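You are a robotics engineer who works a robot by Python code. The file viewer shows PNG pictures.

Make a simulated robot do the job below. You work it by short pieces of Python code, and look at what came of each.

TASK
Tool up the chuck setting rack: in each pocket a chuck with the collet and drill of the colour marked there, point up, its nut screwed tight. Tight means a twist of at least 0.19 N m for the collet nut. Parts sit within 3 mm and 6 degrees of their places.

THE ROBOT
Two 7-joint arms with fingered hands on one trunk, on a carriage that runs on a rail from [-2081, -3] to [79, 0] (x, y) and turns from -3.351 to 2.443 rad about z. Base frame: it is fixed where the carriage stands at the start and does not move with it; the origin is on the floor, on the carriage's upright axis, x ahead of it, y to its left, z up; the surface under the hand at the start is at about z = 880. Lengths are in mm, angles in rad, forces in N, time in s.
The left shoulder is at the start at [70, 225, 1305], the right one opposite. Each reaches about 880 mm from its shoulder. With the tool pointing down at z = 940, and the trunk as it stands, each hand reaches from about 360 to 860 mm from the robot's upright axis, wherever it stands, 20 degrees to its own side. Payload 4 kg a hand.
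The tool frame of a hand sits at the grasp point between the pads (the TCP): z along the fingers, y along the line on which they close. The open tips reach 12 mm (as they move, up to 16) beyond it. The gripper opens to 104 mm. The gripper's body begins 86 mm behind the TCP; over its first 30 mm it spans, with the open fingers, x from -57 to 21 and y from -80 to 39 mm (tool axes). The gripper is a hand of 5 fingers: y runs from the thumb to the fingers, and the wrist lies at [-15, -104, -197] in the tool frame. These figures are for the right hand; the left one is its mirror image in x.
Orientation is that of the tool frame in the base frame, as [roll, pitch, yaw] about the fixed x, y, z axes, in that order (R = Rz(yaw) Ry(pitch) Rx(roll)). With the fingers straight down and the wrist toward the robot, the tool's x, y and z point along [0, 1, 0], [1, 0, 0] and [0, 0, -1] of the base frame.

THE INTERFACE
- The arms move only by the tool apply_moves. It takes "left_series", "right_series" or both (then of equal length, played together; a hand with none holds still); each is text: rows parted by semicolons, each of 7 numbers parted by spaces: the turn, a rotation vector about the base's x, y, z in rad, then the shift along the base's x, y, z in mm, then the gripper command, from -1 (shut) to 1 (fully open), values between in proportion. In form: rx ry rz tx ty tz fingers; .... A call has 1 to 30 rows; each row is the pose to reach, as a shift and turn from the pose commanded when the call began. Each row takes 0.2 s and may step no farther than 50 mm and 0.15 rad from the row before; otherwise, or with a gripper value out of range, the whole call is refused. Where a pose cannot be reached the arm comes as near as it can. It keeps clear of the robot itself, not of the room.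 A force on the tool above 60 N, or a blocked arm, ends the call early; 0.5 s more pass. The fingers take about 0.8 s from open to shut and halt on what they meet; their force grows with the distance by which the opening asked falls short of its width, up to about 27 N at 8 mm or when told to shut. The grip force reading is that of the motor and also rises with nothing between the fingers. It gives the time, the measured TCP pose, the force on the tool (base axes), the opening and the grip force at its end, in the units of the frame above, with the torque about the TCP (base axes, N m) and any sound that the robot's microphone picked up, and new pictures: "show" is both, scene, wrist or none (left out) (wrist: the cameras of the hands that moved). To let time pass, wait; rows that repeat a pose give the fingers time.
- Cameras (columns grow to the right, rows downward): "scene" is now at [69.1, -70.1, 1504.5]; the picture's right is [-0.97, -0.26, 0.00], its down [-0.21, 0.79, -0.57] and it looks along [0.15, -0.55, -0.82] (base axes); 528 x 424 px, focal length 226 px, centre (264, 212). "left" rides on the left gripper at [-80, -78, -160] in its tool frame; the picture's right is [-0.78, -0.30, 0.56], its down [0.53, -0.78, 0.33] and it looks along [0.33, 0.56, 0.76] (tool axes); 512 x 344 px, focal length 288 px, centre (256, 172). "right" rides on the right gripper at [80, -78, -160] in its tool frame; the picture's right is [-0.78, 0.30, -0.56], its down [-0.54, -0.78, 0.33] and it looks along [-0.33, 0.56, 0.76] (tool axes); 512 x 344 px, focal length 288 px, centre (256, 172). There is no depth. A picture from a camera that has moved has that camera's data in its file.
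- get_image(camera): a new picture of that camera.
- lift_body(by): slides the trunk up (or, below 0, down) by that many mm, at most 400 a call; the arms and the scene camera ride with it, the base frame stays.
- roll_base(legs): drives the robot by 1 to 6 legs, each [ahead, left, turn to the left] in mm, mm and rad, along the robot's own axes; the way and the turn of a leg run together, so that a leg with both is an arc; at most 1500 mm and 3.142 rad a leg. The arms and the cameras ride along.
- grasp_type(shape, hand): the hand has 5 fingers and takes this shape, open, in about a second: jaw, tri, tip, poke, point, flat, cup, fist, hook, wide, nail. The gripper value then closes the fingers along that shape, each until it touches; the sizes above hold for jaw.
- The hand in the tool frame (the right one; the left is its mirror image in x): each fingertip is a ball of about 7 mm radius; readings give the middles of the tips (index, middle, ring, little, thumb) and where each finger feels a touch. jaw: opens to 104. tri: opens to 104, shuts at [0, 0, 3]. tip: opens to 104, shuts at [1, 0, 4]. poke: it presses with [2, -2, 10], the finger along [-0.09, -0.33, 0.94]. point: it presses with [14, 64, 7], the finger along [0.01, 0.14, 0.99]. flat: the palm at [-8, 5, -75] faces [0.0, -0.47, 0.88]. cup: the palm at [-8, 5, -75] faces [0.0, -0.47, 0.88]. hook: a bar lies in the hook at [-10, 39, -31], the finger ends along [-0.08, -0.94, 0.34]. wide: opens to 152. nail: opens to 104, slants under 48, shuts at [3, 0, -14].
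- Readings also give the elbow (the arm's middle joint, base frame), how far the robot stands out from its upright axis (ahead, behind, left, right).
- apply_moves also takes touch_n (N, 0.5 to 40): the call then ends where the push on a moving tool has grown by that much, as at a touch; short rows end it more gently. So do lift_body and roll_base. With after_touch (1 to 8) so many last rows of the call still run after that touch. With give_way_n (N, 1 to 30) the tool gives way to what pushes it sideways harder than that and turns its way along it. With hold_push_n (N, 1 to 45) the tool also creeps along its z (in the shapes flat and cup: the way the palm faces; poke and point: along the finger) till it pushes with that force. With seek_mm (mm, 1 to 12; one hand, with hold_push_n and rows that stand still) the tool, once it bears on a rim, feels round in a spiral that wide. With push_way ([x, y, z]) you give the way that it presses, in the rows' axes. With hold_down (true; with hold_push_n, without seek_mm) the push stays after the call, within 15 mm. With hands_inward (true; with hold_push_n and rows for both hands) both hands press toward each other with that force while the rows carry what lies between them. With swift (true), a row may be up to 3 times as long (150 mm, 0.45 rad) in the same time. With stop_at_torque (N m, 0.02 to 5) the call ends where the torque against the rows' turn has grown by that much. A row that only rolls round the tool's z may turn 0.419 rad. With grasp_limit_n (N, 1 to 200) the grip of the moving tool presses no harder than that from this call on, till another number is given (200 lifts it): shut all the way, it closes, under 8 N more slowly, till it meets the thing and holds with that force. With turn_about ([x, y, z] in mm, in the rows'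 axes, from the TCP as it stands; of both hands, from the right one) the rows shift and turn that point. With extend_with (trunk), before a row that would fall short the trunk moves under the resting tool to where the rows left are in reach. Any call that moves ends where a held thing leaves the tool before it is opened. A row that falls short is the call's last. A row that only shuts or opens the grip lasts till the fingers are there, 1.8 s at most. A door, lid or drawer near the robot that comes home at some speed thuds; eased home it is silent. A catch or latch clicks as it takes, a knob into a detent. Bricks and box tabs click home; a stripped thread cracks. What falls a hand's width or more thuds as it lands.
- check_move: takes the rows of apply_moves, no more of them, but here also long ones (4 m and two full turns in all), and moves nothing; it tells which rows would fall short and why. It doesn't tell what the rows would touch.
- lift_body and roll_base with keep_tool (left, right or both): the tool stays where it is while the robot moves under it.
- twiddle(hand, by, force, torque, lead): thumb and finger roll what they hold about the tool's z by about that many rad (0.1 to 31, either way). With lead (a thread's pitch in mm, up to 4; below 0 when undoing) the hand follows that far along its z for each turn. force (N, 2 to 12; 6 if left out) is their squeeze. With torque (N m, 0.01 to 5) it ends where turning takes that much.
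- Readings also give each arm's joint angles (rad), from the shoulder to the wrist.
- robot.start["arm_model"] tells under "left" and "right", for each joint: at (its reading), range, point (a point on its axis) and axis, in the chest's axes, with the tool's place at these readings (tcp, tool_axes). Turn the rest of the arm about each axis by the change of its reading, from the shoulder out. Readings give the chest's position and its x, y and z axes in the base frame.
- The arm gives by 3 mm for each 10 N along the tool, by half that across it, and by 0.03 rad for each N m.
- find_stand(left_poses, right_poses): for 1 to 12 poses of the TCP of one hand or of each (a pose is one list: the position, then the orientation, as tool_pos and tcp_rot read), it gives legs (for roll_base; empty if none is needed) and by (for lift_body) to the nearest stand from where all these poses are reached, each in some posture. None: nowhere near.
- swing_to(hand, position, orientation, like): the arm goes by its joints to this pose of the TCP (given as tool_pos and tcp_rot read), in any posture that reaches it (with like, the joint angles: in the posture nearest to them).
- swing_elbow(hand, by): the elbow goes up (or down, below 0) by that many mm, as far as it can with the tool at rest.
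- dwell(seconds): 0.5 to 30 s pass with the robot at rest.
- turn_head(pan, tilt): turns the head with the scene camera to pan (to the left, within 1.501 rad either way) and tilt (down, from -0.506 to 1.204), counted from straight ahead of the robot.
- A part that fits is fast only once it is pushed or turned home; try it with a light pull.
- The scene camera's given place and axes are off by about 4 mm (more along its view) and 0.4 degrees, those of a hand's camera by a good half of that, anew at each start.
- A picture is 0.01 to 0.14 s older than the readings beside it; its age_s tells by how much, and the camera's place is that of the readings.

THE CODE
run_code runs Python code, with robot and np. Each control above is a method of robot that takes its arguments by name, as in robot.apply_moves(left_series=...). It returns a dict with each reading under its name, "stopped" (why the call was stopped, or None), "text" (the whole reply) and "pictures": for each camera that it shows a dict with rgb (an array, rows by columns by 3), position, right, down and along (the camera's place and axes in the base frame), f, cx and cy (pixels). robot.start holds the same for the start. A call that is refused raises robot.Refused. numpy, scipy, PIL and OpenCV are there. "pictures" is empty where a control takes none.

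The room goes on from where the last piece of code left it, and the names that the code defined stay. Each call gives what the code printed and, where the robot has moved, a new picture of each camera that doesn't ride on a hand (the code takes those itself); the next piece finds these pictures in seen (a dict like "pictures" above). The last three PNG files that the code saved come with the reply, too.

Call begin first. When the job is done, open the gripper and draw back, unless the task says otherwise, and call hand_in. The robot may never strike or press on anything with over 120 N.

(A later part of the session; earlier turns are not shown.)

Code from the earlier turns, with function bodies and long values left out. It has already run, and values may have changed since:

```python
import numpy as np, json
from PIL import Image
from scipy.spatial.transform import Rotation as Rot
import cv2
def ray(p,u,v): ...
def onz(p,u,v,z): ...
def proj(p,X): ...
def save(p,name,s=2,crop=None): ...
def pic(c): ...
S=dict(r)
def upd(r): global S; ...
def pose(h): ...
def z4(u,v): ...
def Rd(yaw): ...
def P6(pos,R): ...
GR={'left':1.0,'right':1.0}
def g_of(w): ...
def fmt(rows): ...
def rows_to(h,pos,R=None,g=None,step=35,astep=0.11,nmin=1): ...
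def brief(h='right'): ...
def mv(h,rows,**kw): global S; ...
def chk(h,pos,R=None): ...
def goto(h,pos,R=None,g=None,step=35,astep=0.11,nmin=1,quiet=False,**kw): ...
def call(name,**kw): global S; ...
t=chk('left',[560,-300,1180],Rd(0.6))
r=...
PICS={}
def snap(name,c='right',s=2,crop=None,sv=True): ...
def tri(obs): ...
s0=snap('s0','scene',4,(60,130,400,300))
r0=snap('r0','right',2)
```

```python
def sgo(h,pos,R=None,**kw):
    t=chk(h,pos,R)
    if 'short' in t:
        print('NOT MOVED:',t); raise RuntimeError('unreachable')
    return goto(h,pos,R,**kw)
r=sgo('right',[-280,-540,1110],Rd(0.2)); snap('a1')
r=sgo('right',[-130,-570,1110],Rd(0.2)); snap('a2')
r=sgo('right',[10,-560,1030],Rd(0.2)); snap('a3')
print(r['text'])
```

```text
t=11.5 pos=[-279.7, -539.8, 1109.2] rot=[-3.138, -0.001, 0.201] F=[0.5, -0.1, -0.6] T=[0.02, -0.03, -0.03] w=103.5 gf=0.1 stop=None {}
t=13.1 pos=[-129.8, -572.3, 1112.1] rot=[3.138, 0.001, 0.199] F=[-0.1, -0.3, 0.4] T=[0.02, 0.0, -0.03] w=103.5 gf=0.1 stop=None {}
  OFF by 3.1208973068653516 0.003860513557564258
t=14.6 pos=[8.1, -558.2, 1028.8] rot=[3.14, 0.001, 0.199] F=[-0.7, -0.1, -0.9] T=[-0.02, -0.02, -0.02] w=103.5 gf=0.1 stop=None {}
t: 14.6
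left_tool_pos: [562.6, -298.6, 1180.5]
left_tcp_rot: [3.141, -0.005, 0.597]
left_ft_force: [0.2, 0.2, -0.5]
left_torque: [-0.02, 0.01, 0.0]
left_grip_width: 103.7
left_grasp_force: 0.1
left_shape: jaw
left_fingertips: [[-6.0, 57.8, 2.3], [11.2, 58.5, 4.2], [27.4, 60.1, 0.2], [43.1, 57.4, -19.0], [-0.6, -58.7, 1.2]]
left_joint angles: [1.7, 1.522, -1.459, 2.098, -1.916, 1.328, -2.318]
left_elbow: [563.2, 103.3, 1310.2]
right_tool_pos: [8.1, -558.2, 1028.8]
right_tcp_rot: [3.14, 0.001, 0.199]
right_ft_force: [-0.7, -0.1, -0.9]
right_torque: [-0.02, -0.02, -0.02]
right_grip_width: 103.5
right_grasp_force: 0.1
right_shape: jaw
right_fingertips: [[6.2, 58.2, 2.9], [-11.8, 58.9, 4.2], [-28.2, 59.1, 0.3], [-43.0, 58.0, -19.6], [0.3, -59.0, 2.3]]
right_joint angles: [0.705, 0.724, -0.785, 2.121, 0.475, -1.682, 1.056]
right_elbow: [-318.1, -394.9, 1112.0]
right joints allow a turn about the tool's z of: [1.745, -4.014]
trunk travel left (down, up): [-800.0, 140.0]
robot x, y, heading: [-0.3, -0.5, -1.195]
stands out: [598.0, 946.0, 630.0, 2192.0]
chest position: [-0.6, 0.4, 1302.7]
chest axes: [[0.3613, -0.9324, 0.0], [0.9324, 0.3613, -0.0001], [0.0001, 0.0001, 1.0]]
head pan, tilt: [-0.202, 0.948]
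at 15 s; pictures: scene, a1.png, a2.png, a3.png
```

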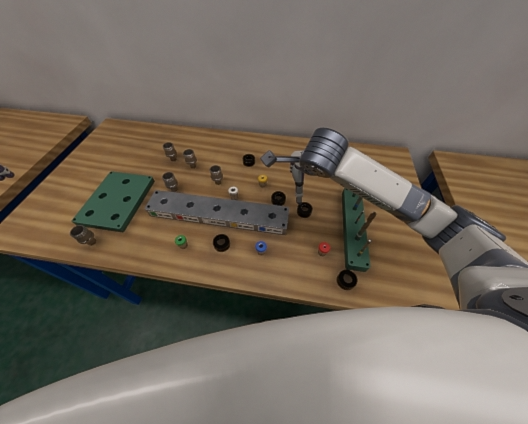

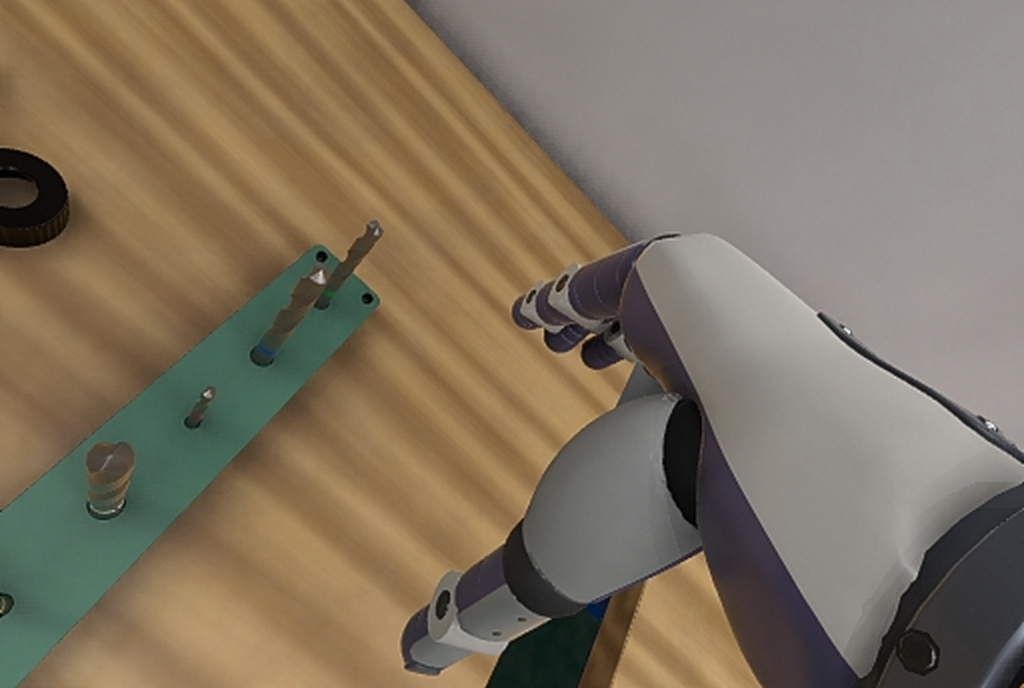

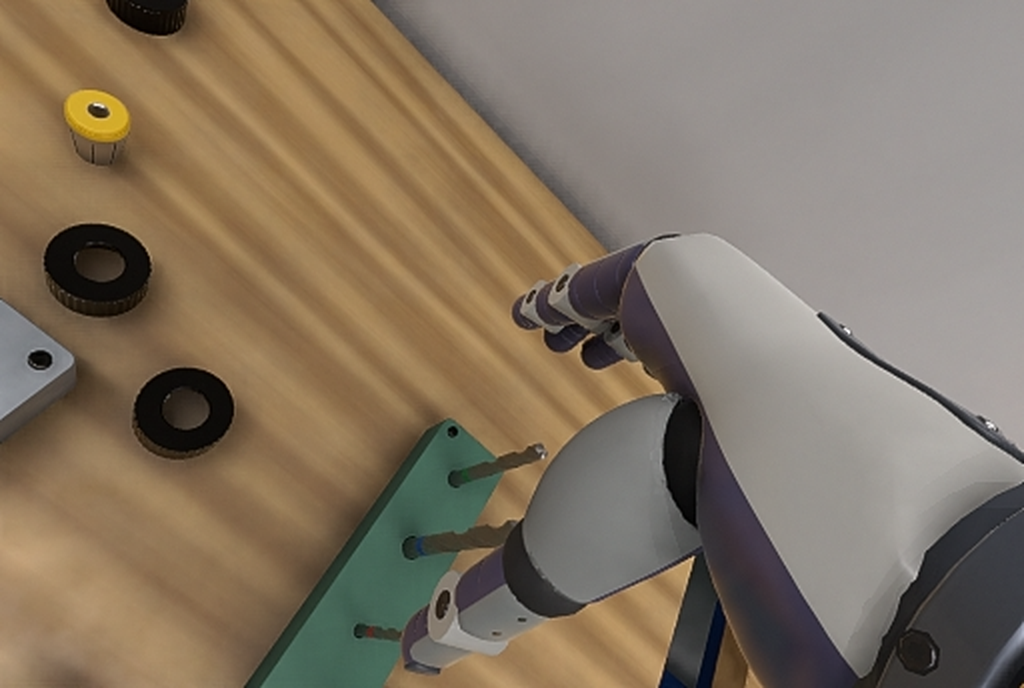

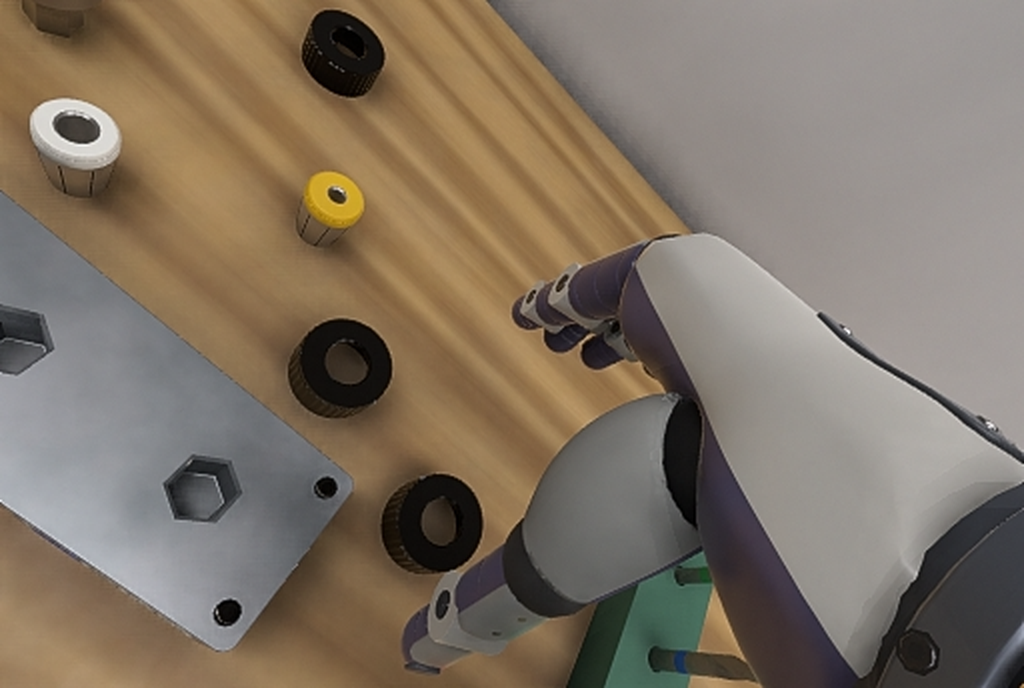

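```python
r=sgo('right',[10,-540,1120],Rd(0.4))
r=call('swing_elbow',hand='right',by=150); print(S['right_elbow'],S['right_joint angles'],r['stopped'])
th=S['robot x, y, heading'][2]
r=call('roll_base',legs=[[75*np.cos(th),-75*np.sin(th),0],[0,0,0.4]]); print(r['text'])
snap('a4')
```

```text
t=15.6 pos=[9.7, -539.1, 1118.4] rot=[-3.14, 0.0, 0.4] F=[0.0, 0.7, 0.3] T=[-0.03, -0.03, 0.03] w=103.5 gf=0.1 stop=None {}
[-364.0, -437.0, 1298.5] [1.529, 0.981, -1.492, 2.204, 0.977, -1.388, 1.236] None
t: 20.3
left_tool_pos: [708.2, -57.7, 1179.6]
left_tcp_rot: [3.139, -0.005, 0.993]
left_ft_force: [0.1, 0.0, 0.6]
left_torque: [0.0, -0.03, 0.02]
left_grip_width: 103.7
left_grasp_force: 0.1
left_shape: jaw
left_fingertips: [[-6.0, 57.8, 2.3], [11.2, 58.5, 4.2], [27.4, 60.1, 0.2], [43.1, 57.4, -19.0], [-0.6, -58.7, 1.2]]
left_joint angles: [1.649, 1.525, -1.422, 2.101, -1.925, 1.319, -2.314]
left_elbow: [552.7, 314.1, 1310.4]
right_tool_pos: [292.2, -494.3, 1118.8]
right_tcp_rot: [-3.138, 0.0, 0.796]
right_ft_force: [0.1, 1.4, 0.0]
right_torque: [0.01, 0.0, 0.02]
right_grip_width: 103.5
right_grasp_force: 0.0
right_shape: jaw
right_fingertips: [[6.2, 58.2, 2.9], [-11.8, 58.9, 4.2], [-28.2, 59.1, 0.3], [-43.0, 58.0, -19.6], [0.3, -59.0, 2.3]]
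right_joint angles: [1.543, 0.983, -1.504, 2.203, 0.983, -1.382, 1.236]
right_elbow: [-94.8, -545.3, 1299.9]
trunk travel left (down, up): [-802.0, 138.0]
robot x, y, heading: [74.4, -1.6, -0.804]
stands out: [584.0, 1736.0, 630.0, 1801.0]
chest position: [74.4, -1.0, 1307.3]
chest axes: [[0.6935, -0.7205, 0.0001], [0.7205, 0.6935, 0.0004], [-0.0003, -0.0002, 1.0]]
head pan, tilt: [-0.202, 0.948]
at 20 s; pictures: scene, a4.png
```

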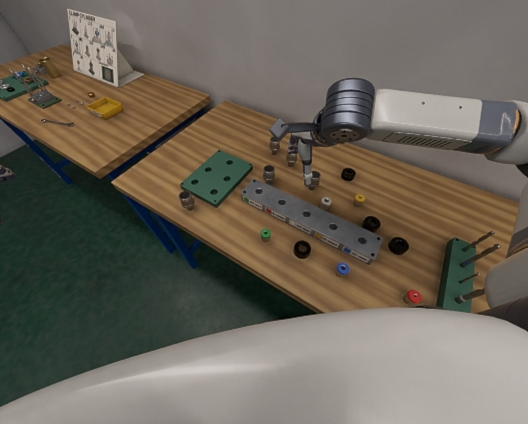

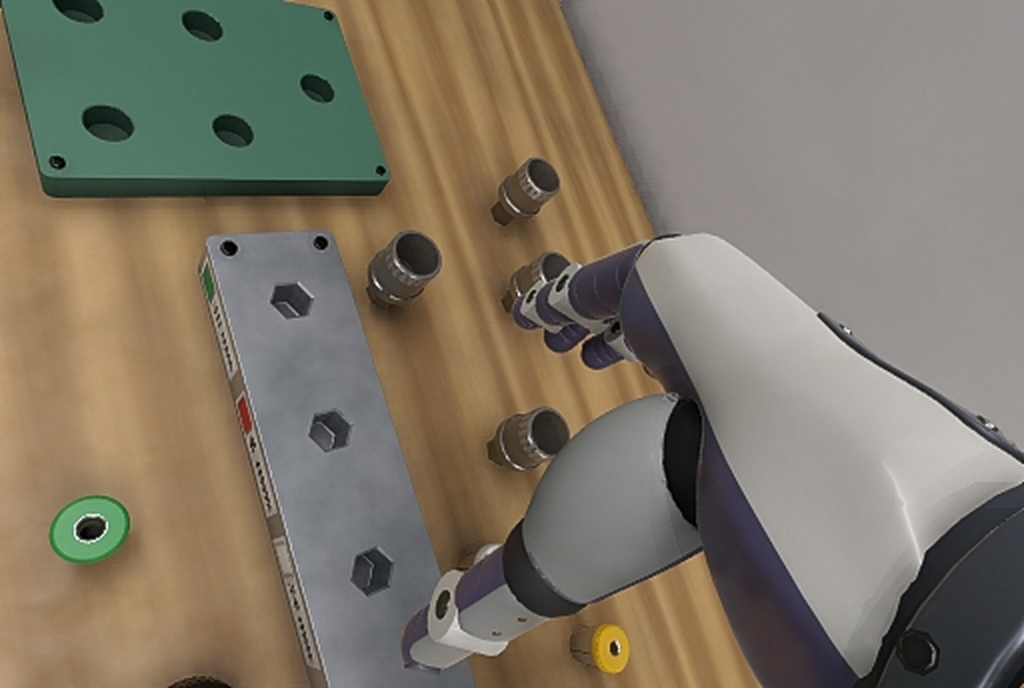

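```python
for n,pos,yaw in [('b1',[360,-590,1020],0.6),('b2',[260,-590,1010],0.3),('b3',[420,-600,1020],1.0)]:
    r=sgo('right',pos,Rd(yaw)); snap(n); print(S['right_elbow'])
```

```text
t=22.3 pos=[362.4, -589.8, 1018.9] rot=[3.141, 0.001, 0.606] F=[-0.7, -0.5, 0.1] T=[0.01, 0.01, 0.0] w=103.5 gf=0.0 stop=None {}
[-23.3, -544.9, 1256.8]
t=23.4 pos=[258.0, -589.7, 1011.6] rot=[3.135, -0.006, 0.293] F=[-0.3, 0.1, -0.7] T=[-0.02, 0.02, 0.03] w=103.5 gf=0.1 stop=None {}
[-100.1, -538.3, 1260.2]
t=25.3 pos=[422.3, -600.1, 1019.6] rot=[-3.136, 0.006, 1.003] F=[0.1, -0.6, 0.5] T=[-0.01, 0.02, 0.04] w=103.5 gf=0.2 stop=None {}
[10.3, -543.2, 1262.2]
at 25 s; pictures: scene, b1.png, b2.png, b3.png
```

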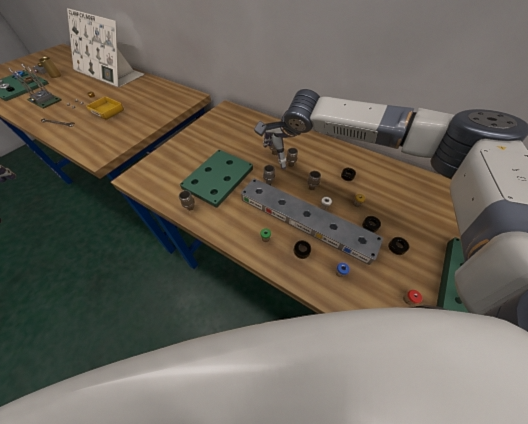

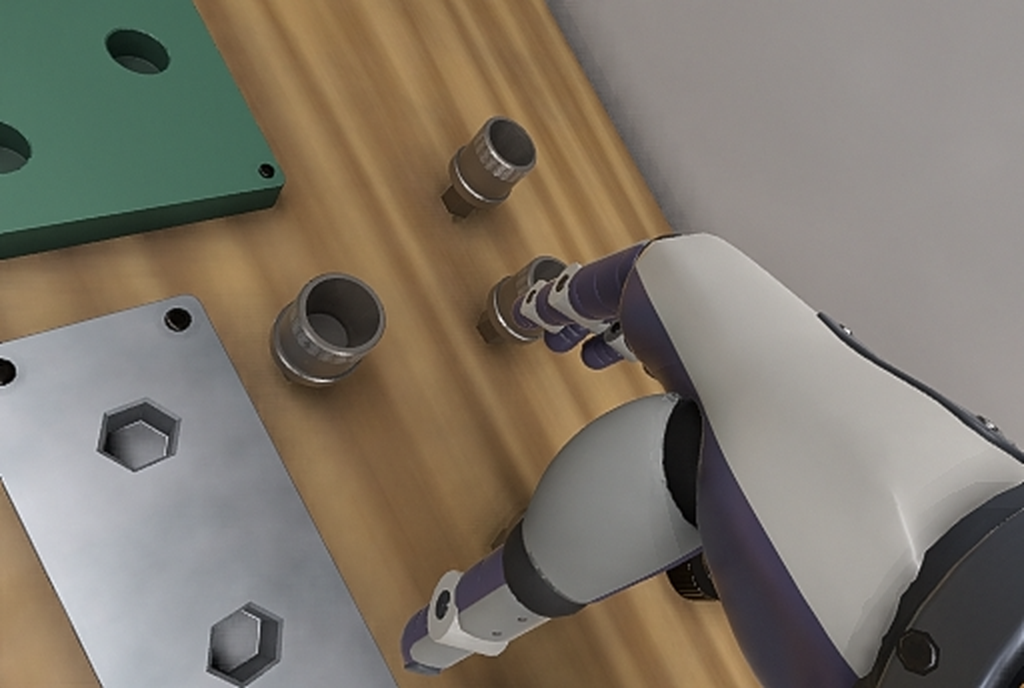

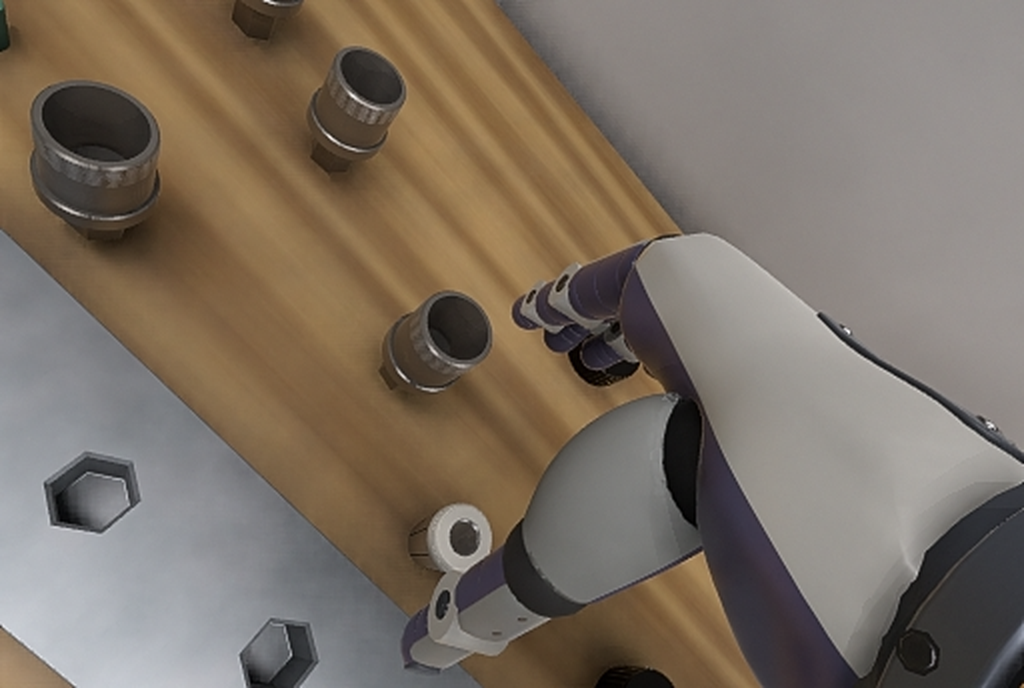

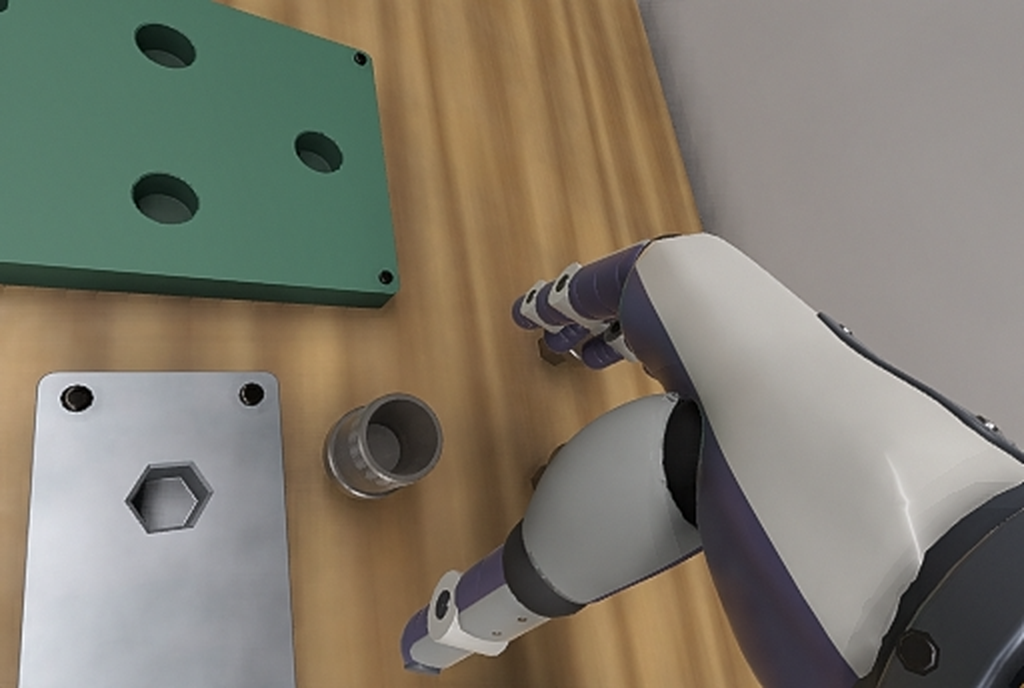

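```python
def snap(name,c='right',s=2,crop=None,sv=True,dw=0.5):
    if dw: call('dwell',seconds=dw)
    p=dict(pic(c))
    if c!='scene':
        p['tp'],p['tR']=pose(c)
    p['cam']=c
    PICS[name]=p
    if sv: save(p,name,s,crop)
    return p
views=[('k1',[420,-600,1020],1.0),('k2',[400,-520,1000],0.6),('k3',[330,-500,1000],1.4),('k4',[300,-560,1080],0.2),('k5',[230,-540,990],0.7),('k6',[130,-540,990],0.3),('k7',[60,-540,1000],0.7),('k8',[120,-580,1100],0.0)]
for n,pos,yaw in views:
    r=sgo('right',pos,Rd(yaw),quiet=True); p=snap(n,sv=False); brief(); print(S['right_elbow'], p['tR'].inv().apply(p['position']-p['tp']), p['tR'].inv().apply(p['along']))
def sheet(names,fn,cols=2,s=1.5):
    ims=[Image.fromarray(PICS[n]['rgb']) if isinstance(n,str) else Image.fromarray(n) for n in names]
    w,h=int(ims[0].width*s),int(ims[0].height*s)
    rows=(len(ims)+cols-1)//cols
    M=Image.new('RGB',(w*cols,h*rows))
    for i,im in enumerate(ims): M.paste(im.resize((w,h),Image.LANCZOS),((i%cols)*w,(i//cols)*h))
    M.save(fn+'.png')
sheet(['k1','k2','k3','k4'],'sh1'); sheet(['k5','k6','k7','k8'],'sh2')
```

```text
t=26.5 pos=[419.0, -600.6, 1020.0] rot=[3.14, -0.001, 0.997] F=[0.4, -0.5, 0.4] T=[-0.03, 0.01, 0.03] w=103.5 gf=0.1 stop=None {}
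[5.4, -542.3, 1260.9] [  80.705  -79.429 -159.846] [-0.333  0.555  0.762]
t=28.3 pos=[399.3, -519.4, 1001.0] rot=[3.14, 0.001, 0.604] F=[-0.2, 0.3, 0.2] T=[-0.04, 0.01, -0.01] w=103.5 gf=0.1 stop=None {}
[25.8, -537.7, 1242.6] [  79.205  -79.724 -158.306] [-0.333  0.556  0.761]
t=30.9 pos=[330.4, -499.7, 1000.4] rot=[3.14, -0.005, 1.394] F=[-0.1, -0.4, 0.2] T=[0.01, 0.0, -0.01] w=103.5 gf=0.2 stop=None {}
[-82.4, -540.5, 1264.9] [  80.105  -78.93  -159.027] [-0.334  0.554  0.763]
t=34.2 pos=[300.8, -560.3, 1078.2] rot=[-3.134, -0.001, 0.206] F=[0.2, -0.1, -0.3] T=[0.01, -0.02, 0.02] w=103.5 gf=0.1 stop=None {}
[-41.8, -546.0, 1284.1] [  78.796  -77.353 -161.339] [-0.333  0.556  0.761]
t=36.1 pos=[228.1, -539.1, 990.6] rot=[3.139, 0.008, 0.694] F=[-0.1, -0.2, 1.3] T=[-0.03, 0.01, 0.0] w=103.5 gf=0.1 stop=None {}
[-152.6, -524.7, 1269.4] [  81.382  -78.595 -159.46 ] [-0.332  0.557  0.761]
t=37.9 pos=[130.7, -541.2, 990.3] rot=[3.139, -0.007, 0.302] F=[0.3, -0.8, -1.0] T=[0.01, 0.01, 0.03] w=103.5 gf=0.1 stop=None {}
[-220.1, -494.1, 1278.6] [  78.604  -79.559 -158.66 ] [-0.334  0.556  0.761]
t=39.6 pos=[59.9, -540.4, 999.4] rot=[-3.141, 0.003, 0.704] F=[0.0, -0.8, 0.3] T=[0.05, -0.02, -0.03] w=103.5 gf=0.1 stop=None {}
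[-308.0, -415.0, 1319.6] [  80.086  -78.747 -159.194] [-0.335  0.556  0.761]
t=42.2 pos=[119.9, -579.0, 1100.1] rot=[-3.135, 0.0, -0.004] F=[0.8, 0.8, 0.1] T=[-0.02, -0.03, -0.01] w=103.5 gf=0.0 stop=None {}
[-213.1, -496.2, 1300.1] [  80.39   -78.775 -159.384] [-0.334  0.557  0.761]
at 42 s; pictures: scene, sh1.png, sh2.png
```

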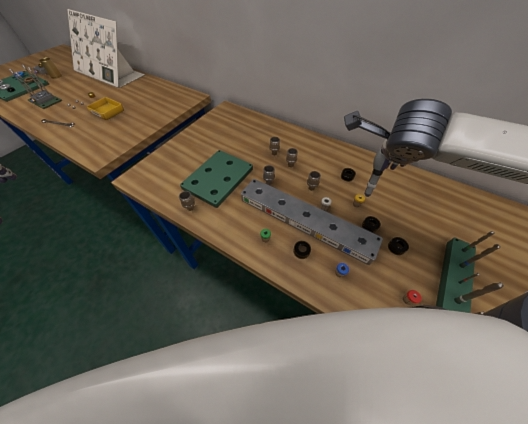

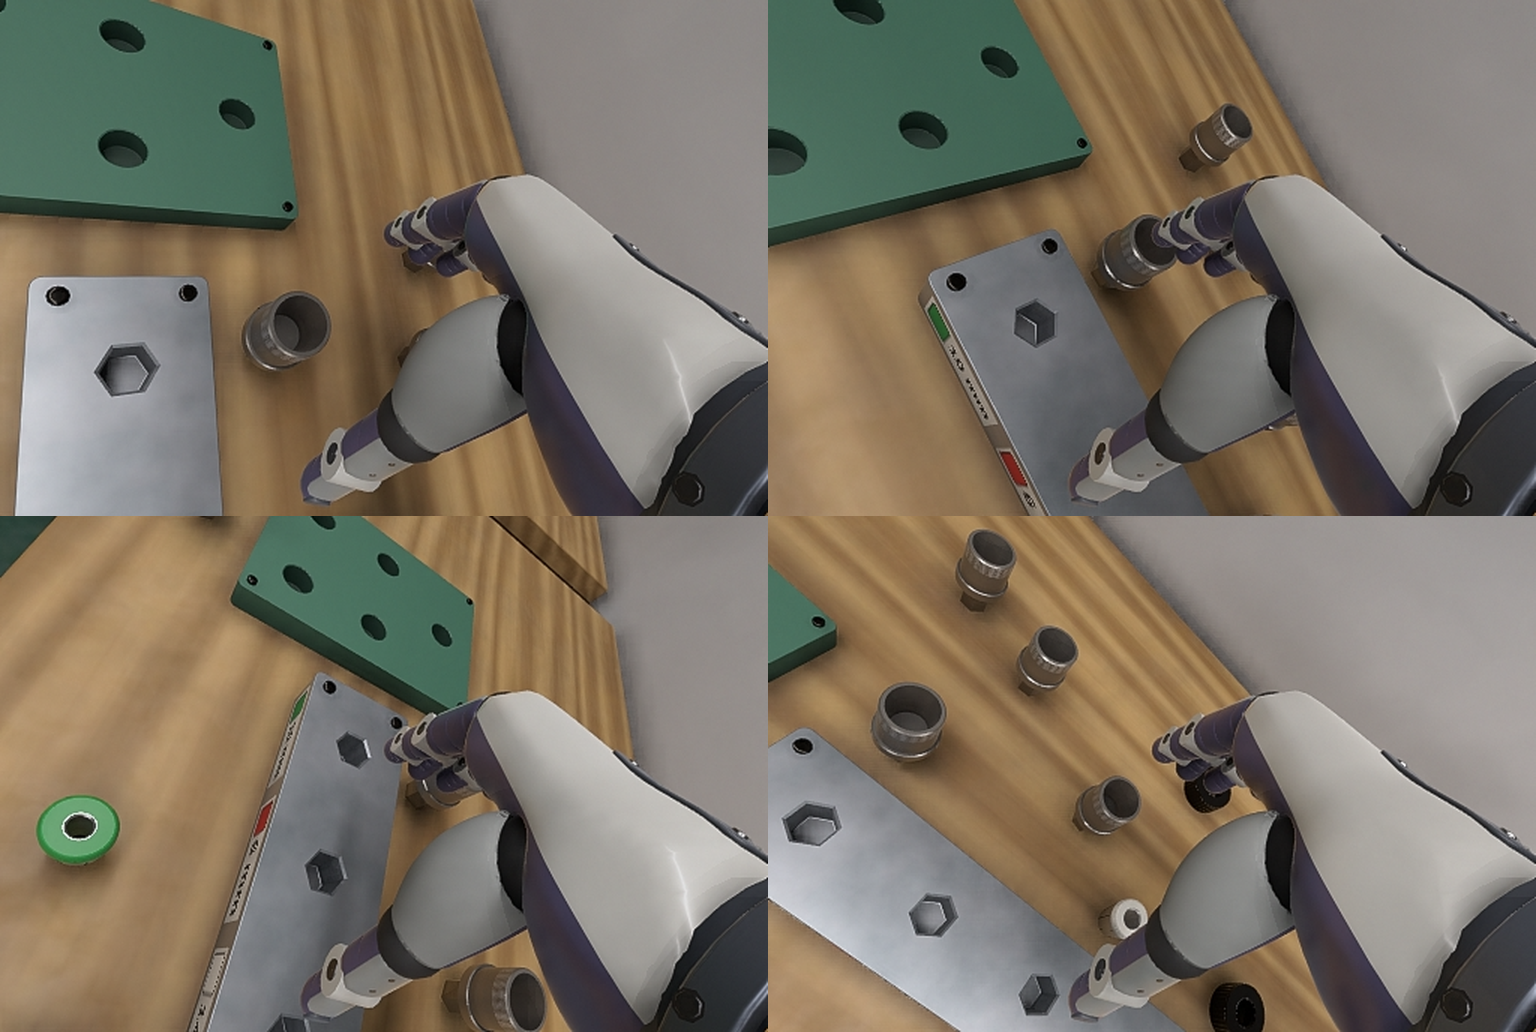

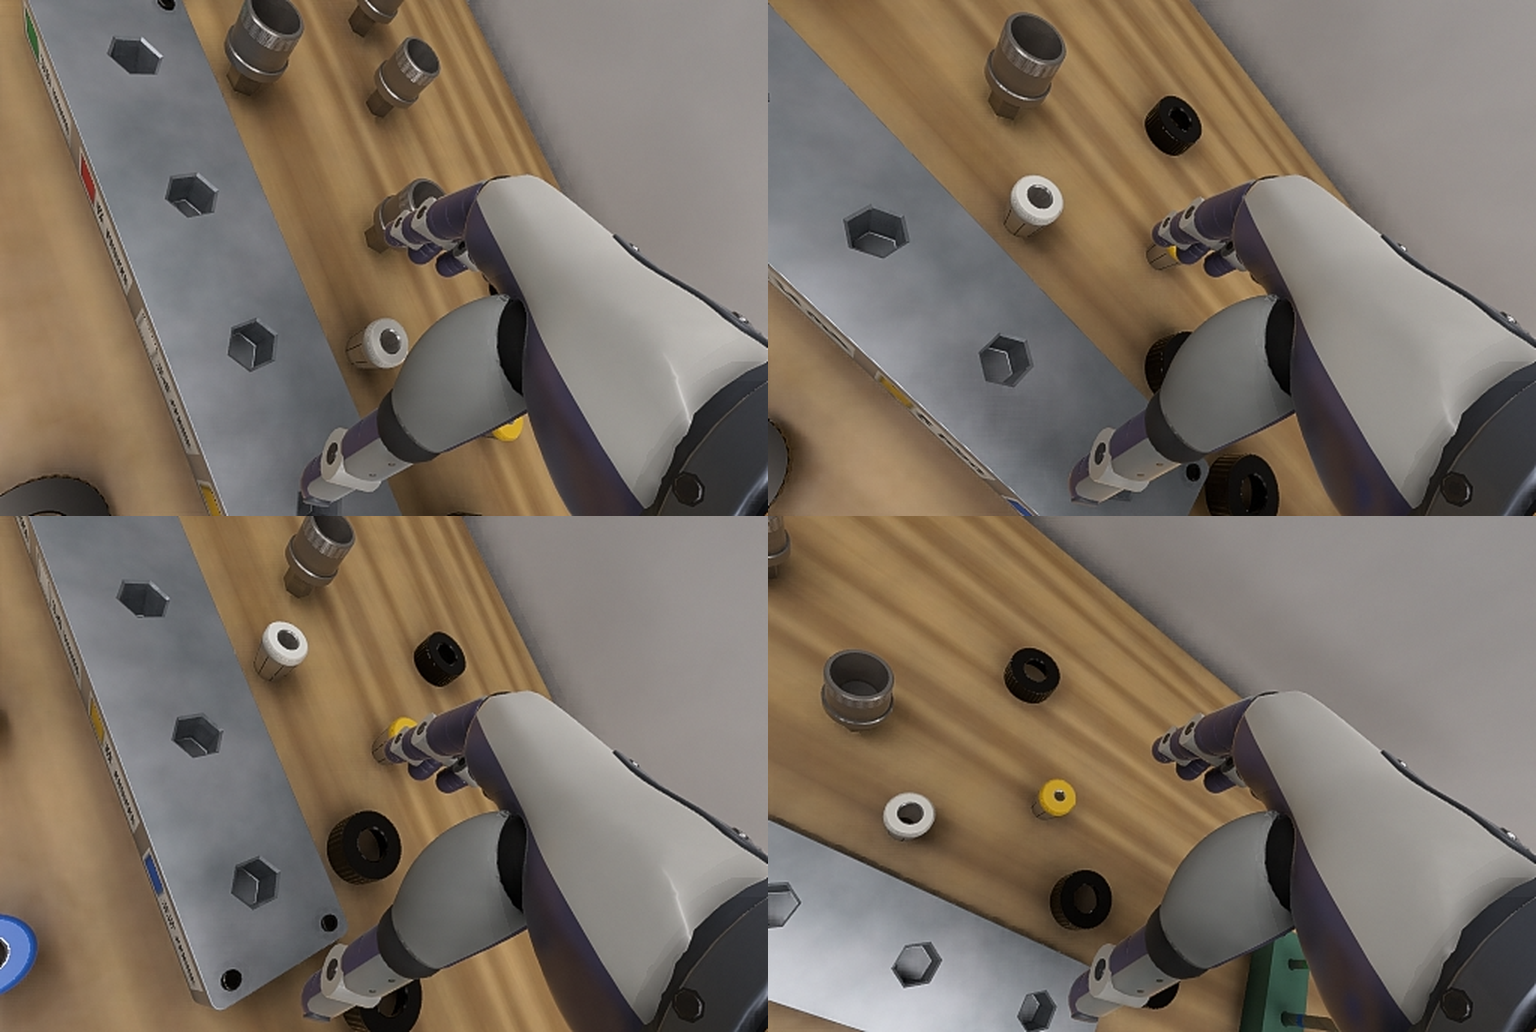

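```python
H={1:{'k1':(127,370),'k2':(267,323),'k3':(353,233),'k4':(43,307),'k5':(135,56)},
   2:{'k3':(325,356),'k4':(165,399),'k5':(191,194)},
   3:{'k4':(270,479),'k5':(252,344),'k6':(108,231),'k7':(143,82)},
   4:{'k6':(237,360),'k7':(197,219),'k8':(149,448)},
   5:{'k7':(254,366),'k8':(269,495)}}
PK={}
for i,o in H.items():
    X,res=tri([(PICS[n],u/1.5,v/1.5) for n,(u,v) in o.items()]); PK[i]=X; print(i,X,res)
def ortho(p,c,half=25,ppm=8):
    # x to the left-right reversed?  columns: +x right, rows: +y up
    n=int(2*half*ppm); a=(np.arange(n)+0.5)/ppm-half
    X,Y=np.meshgrid(c[0]+a,c[1]-a)
    uv=proj(p,np.stack([X,Y,np.full_like(X,c[2])],-1))-0.5
    return cv2.remap(p['rgb'],uv[...,0].astype(np.float32),uv[...,1].astype(np.float32),cv2.INTER_CUBIC)
sheet([ortho(PICS[n],PK[i]) for i,n in [(1,'k1'),(2,'k4'),(3,'k6'),(4,'k8'),(5,'k7'),(1,'k4')]],'sh1',3,1)
```

```text
1 [ 428.953 -512.945  918.51 ] [[0.4, -1.1], [0.9, -1.3], [0.3, -0.2], [-1.0, 2.5], [0.8, 0.9]]
2 [ 339.847 -514.069  916.803] [[0.9, -1.0], [-1.5, 1.0], [1.7, 1.5]]
3 [ 249.491 -514.322  916.502] [[-1.1, 0.7], [1.6, 0.8], [-0.1, -1.9], [-0.5, 0.7]]
4 [ 158.75  -514.049  917.753] [[0.5, -1.3], [-0.6, 0.4], [0.1, 0.4]]
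5 [  68.956 -514.648  917.719] [[0.5, 0.1], [-0.3, 0.2]]
at 42 s; pictures: sh1.png
```

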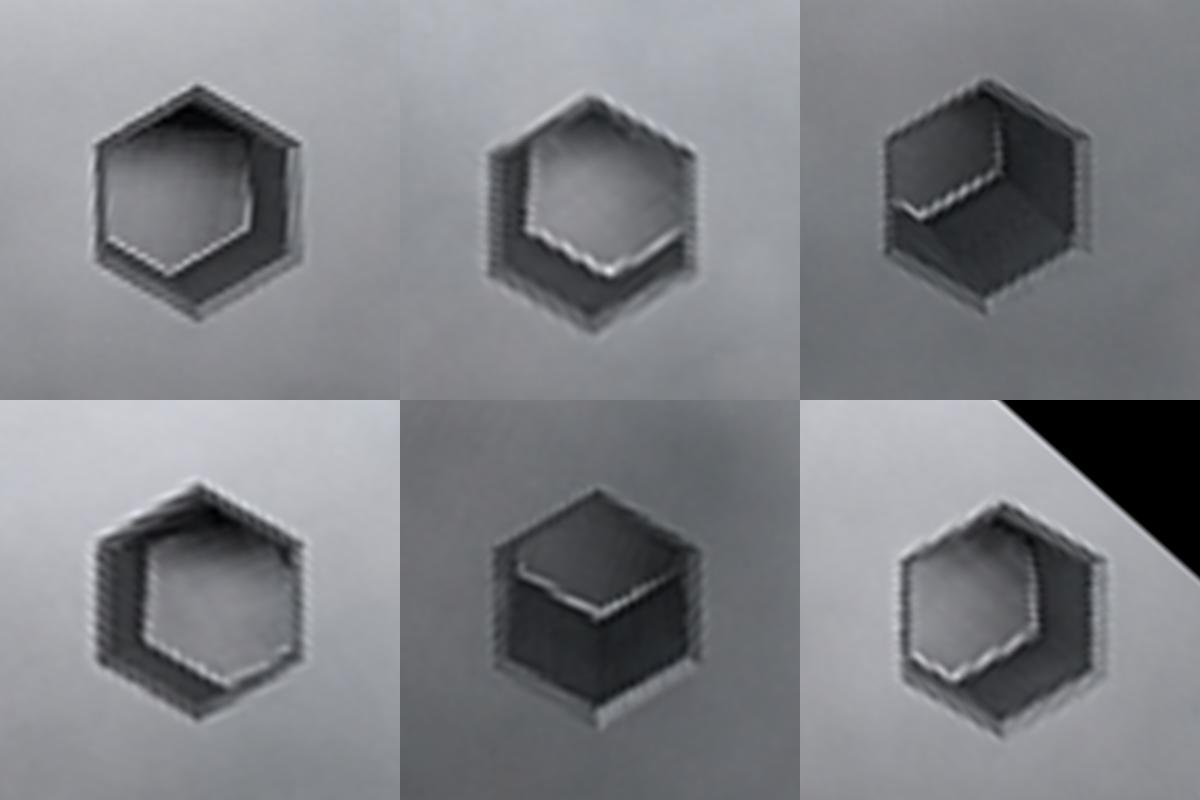

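```python
from scipy.optimize import least_squares, minimize
from scipy.ndimage import map_coordinates, gaussian_filter
def samp(p,uv,ch=None):
    if 'f32' not in p: p['f32']=p['rgb'].astype(np.float32)
    im=p['f32']
    return np.stack([map_coordinates(im[...,k],[uv[...,1]-0.5,uv[...,0]-0.5],order=1,mode='nearest') for k in range(3)],-1)
def hexscore(p,c,a,phi=0,d=0.5):
    sc=0
    t=np.linspace(-0.45,0.45,9)*a
    for k in range(6):
        an=phi+k*np.pi/3; n=np.array([np.cos(an),np.sin(an),0]); tt=np.array([-n[1],n[0],0])
        P=c+n*a+t[:,None]*tt
        g=(samp(p,proj(p,P+n*d))-samp(p,proj(p,P-n*d))).mean()
        sc+=np.sqrt(abs(g)+1)
    return sc
def fithex(p,c,a=12.75):
    best=max(((hexscore(p,c+[dx,dy,0],a),dx,dy) for dx in np.arange(-2.5,2.6,0.5) for dy in np.arange(-2.5,2.6,0.5)))
    o=minimize(lambda x:-hexscore(p,c+[x[0],x[1],0],x[2]),[best[1],best[2],a],method='Nelder-Mead',options=dict(initial_simplex=np.array([best[1],best[2],a])+np.vstack([np.zeros(3),0.3*np.eye(3)]),xatol=0.02))
    return c+[o.x[0],o.x[1],0],o.x[2]
OBS=[]
for i,o in H.items():
    for n,(u,v) in o.items():
        p=PICS[n]; c=onz(p,u/1.5,v/1.5,917.5)
        c2,a=fithex(p,c); uv=proj(p,c2); OBS.append((n,f'p{i}',uv)); print(i,n,c2,round(a,2))
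```

```text
1 k1 [ 428.933 -513.488  917.5  ] 12.95
1 k2 [ 428.146 -513.256  917.5  ] 12.85
1 k3 [ 429.308 -514.024  917.5  ] 12.88
1 k4 [ 429.672 -515.633  917.5  ] 12.96
1 k5 [ 431.344 -513.778  917.5  ] 12.93
2 k3 [ 338.722 -514.204  917.5  ] 12.95
2 k4 [ 339.006 -515.877  917.5  ] 12.97
2 k5 [ 340.756 -513.828  917.5  ] 12.95
3 k4 [ 248.413 -516.302  917.5  ] 12.95
3 k5 [ 250.161 -513.964  917.5  ] 13.0
3 k6 [ 247.725 -513.778  917.5  ] 12.86
3 k7 [ 249.225 -515.209  917.5  ] 12.9
4 k6 [ 157.649 -514.12   917.5  ] 12.88
4 k7 [ 159.017 -515.563  917.5  ] 12.89
4 k8 [ 158.62 -514.39  917.5 ] 12.88
5 k7 [  68.602 -515.911  917.5  ] 12.94
5 k8 [  68.076 -514.712  917.5  ] 12.89
at 42 s; pictures: none, as the robot has not moved
```

```python
def Rcam(p): 
    M=np.stack([p['right'],p['down'],p['along']],1); return Rot.from_matrix(M)
ks=[f'k{i}' for i in range(1,9)]
T_nom=np.mean([PICS[n]['tR'].inv().apply(PICS[n]['position']-PICS[n]['tp']) for n in ks],0)
R_nom=Rot.concatenate([PICS[n]['tR'].inv()*Rcam(PICS[n]) for n in ks]).mean()
print(T_nom,R_nom.as_matrix().T)
for n in ks: print((R_nom.inv()*PICS[n]['tR'].inv()*Rcam(PICS[n])).as_rotvec()*1000)
def withpose(p,pos,R):
    q=dict(p); M=R.as_matrix(); q['position']=np.array(pos); q['right'],q['down'],q['along']=M[:,0],M[:,1],M[:,2]; return q
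def corr(p,he,e=np.zeros(6),src='cam'):
    if src=='cam': R=Rcam(p); pos=np.array(p['position'])
    else: R=p['tR']*R_nom; pos=p['tp']+p['tR'].apply(T_nom)
    return withpose(p,pos+R.apply(he[:3])+e[:3],Rot.from_rotvec(e[3:]/1000)*R*Rot.from_rotvec(he[3:]/1000))
def ba(src):
    def f(x):
        he=x[:6]; x0,y0,z0,an=x[6:10]; E=x[10:].reshape(-1,6)
        Q={n:corr(PICS[n],he,E[j],src) for j,n in enumerate(ks)}
        r=[]
        for n,k,uv in OBS:
            i=int(k[1]); X=[x0+(3-i)*90*np.cos(an/1000),y0+(3-i)*90*np.sin(an/1000),z0]
            r+=list((proj(Q[n],X)-uv)/0.15)
        return np.r_[r,he[:3]/2,he[3:]/4,(E[:,:3]/0.5).ravel(),(E[:,3:]/1).ravel()]
    o=least_squares(f,np.r_[np.zeros(6),249,-514,917.5,0,np.zeros(6*len(ks))])
    sd=np.sqrt(np.diag(np.linalg.inv(o.jac.T@o.jac)))
    print(src,o.cost,o.x[:10],'\n sd',sd[:10]); print(o.x[10:].reshape(-1,6)); return o
o=ba('cam'); o2=ba('tool')
```

```text
[  79.909  -78.889 -159.402] [[-0.776  0.296 -0.556]
 [-0.535 -0.777  0.333]
 [-0.334  0.556  0.761]]
[-0.459 -0.908  0.459]
[ 0.142 -0.204  0.306]
[-2.038 -1.341  0.276]
[0.44  0.019 0.014]
[ 1.846 -0.237  2.145]
[-0.556  0.417 -3.524]
[-0.003  1.418  0.064]
[0.627 0.835 0.262]
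cam 17.00135789779 [   0.57     0.468    0.528    0.135   -2.678   -0.301  248.394 -514.152  918.303    3.93 ] 
 sd [1.301 0.969 1.608 1.874 2.598 1.586 0.58  0.516 2.032 1.69 ]
[[-0.004  0.046 -0.005  0.048  0.005  0.006]
 [ 0.466 -0.447  0.211 -0.519 -0.456  0.177]
 [ 0.186  0.059  0.005  0.055 -0.153  0.123]
 [-0.385  1.065 -0.68   1.49   0.43  -0.497]
 [-1.069 -0.451 -0.12  -0.375  1.357  0.439]
 [ 0.864 -0.495  0.603 -0.631 -0.949  0.096]
 [ 0.067  0.546  0.134  0.479 -0.442 -0.203]
 [-0.124 -0.322 -0.148 -0.432  0.049 -0.076]]
tool 8.279522917429562 [   0.332   -0.837    0.418   -0.47    -1.992    0.465  249.682 -514.526  918.616    2.953] 
 sd [1.302 0.967 1.608 1.874 2.6   1.586 0.58  0.515 2.031 1.69 ]
[[ 0.045  0.406 -0.031  0.427 -0.043  0.058]
 [-0.148 -0.097  0.037 -0.11   0.142 -0.065]
 [-0.069 -0.347 -0.333 -0.195  0.435 -0.193]
 [-0.601 -0.045  0.511 -0.151  0.889 -0.292]
 [ 0.495 -0.071  0.101 -0.101 -0.496  0.439]
 [-0.426  0.126 -0.019  0.122  0.594  0.493]
 [ 0.281  0.254 -0.041  0.259 -0.52  -0.372]
 [ 0.424 -0.225 -0.226 -0.296 -0.715 -0.056]]
at 42 s; pictures: none, as the robot has not moved
```

```python
def corr(p,he,e=np.zeros(6),src=0.6):
    R1=Rcam(p); p1=np.array(p['position'])
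    R2=p['tR']*R_nom; p2=p['tp']+p['tR'].apply(T_nom)
    R=Rot.from_rotvec(src*(R2*R1.inv()).as_rotvec())*R1; pos=p1+(p2-p1)*src
    return withpose(p,pos+R.apply(he[:3])+e[:3],Rot.from_rotvec(e[3:]/1000)*R*Rot.from_rotvec(he[3:]/1000))
import io,contextlib
for w in (0.3,0.5,0.7,0.85,1.0):
    with contextlib.redirect_stdout(io.StringIO()): o=ba(w)
    print(w,round(o.cost,1),o.x[:10])
with contextlib.redirect_stdout(io.StringIO()): o=ba(0.7)
HE=o.x[:6].copy(); EK={n:e for n,e in zip(ks,o.x[10:].reshape(-1,6))}
x0,y0,z0,an=o.x[6:10]
PK={i:np.array([x0+(3-i)*90,y0+(3-i)*90*an/1000,z0]) for i in range(1,6)}
def C(n): 
    p=PICS[n] if isinstance(n,str) else n
    return corr(p,HE,EK.get(n,np.zeros(6)) if isinstance(n,str) else np.zeros(6),0.7)
CH={2:{'k1':(300,319),'k4':(143,189),'k5':(272,16)},3:{'k2':(469,123),'k4':(223,33)},4:{'k4':(286,127),'k5':(421,57)},5:{'k4':(353,281),'k6':(267,37),'k8':(90,157)}}
for i,ob in CH.items(): print(i,tri([(C(n),u/1.5,v/1.5) for n,(u,v) in ob.items()]))
save(PICS['k6'],'z1',8,(120,0,220,90)); save(PICS['k5'],'z2',8,(130,0,310,90))
```

```text
0.3 8.5 [   0.481    0.086    0.517   -0.043   -2.47    -0.071  248.781 -514.264  918.368    3.637]
0.5 5.6 [   0.43    -0.173    0.499   -0.164   -2.333    0.082  249.039 -514.338  918.425    3.442]
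0.7 5.0 [   0.386   -0.436    0.473   -0.285   -2.196    0.235  249.296 -514.413  918.493    3.246]
0.85 6.0 [   0.357   -0.635    0.447   -0.377   -2.094    0.35   249.489 -514.469  918.552    3.1  ]
1.0 8.3 [   0.332   -0.837    0.418   -0.47    -1.992    0.465  249.682 -514.526  918.616    2.953]
2 (array([ 445.214, -600.244,  942.504]), [[-0.2, -0.4], [-0.6, 0.5], [1.0, 0.2]])
3 (array([ 505.733, -745.495,  952.778]), [[0.0, -0.3], [0.1, 0.3]])
4 (array([ 418.705, -728.563,  945.314]), [[0.3, -0.0], [-0.3, -0.1]])
5 (array([ 292.999, -656.233,  950.368]), [[-0.7, 0.3], [0.5, -0.6], [0.5, 0.2]])
at 42 s; pictures: z1.png, z2.png
```

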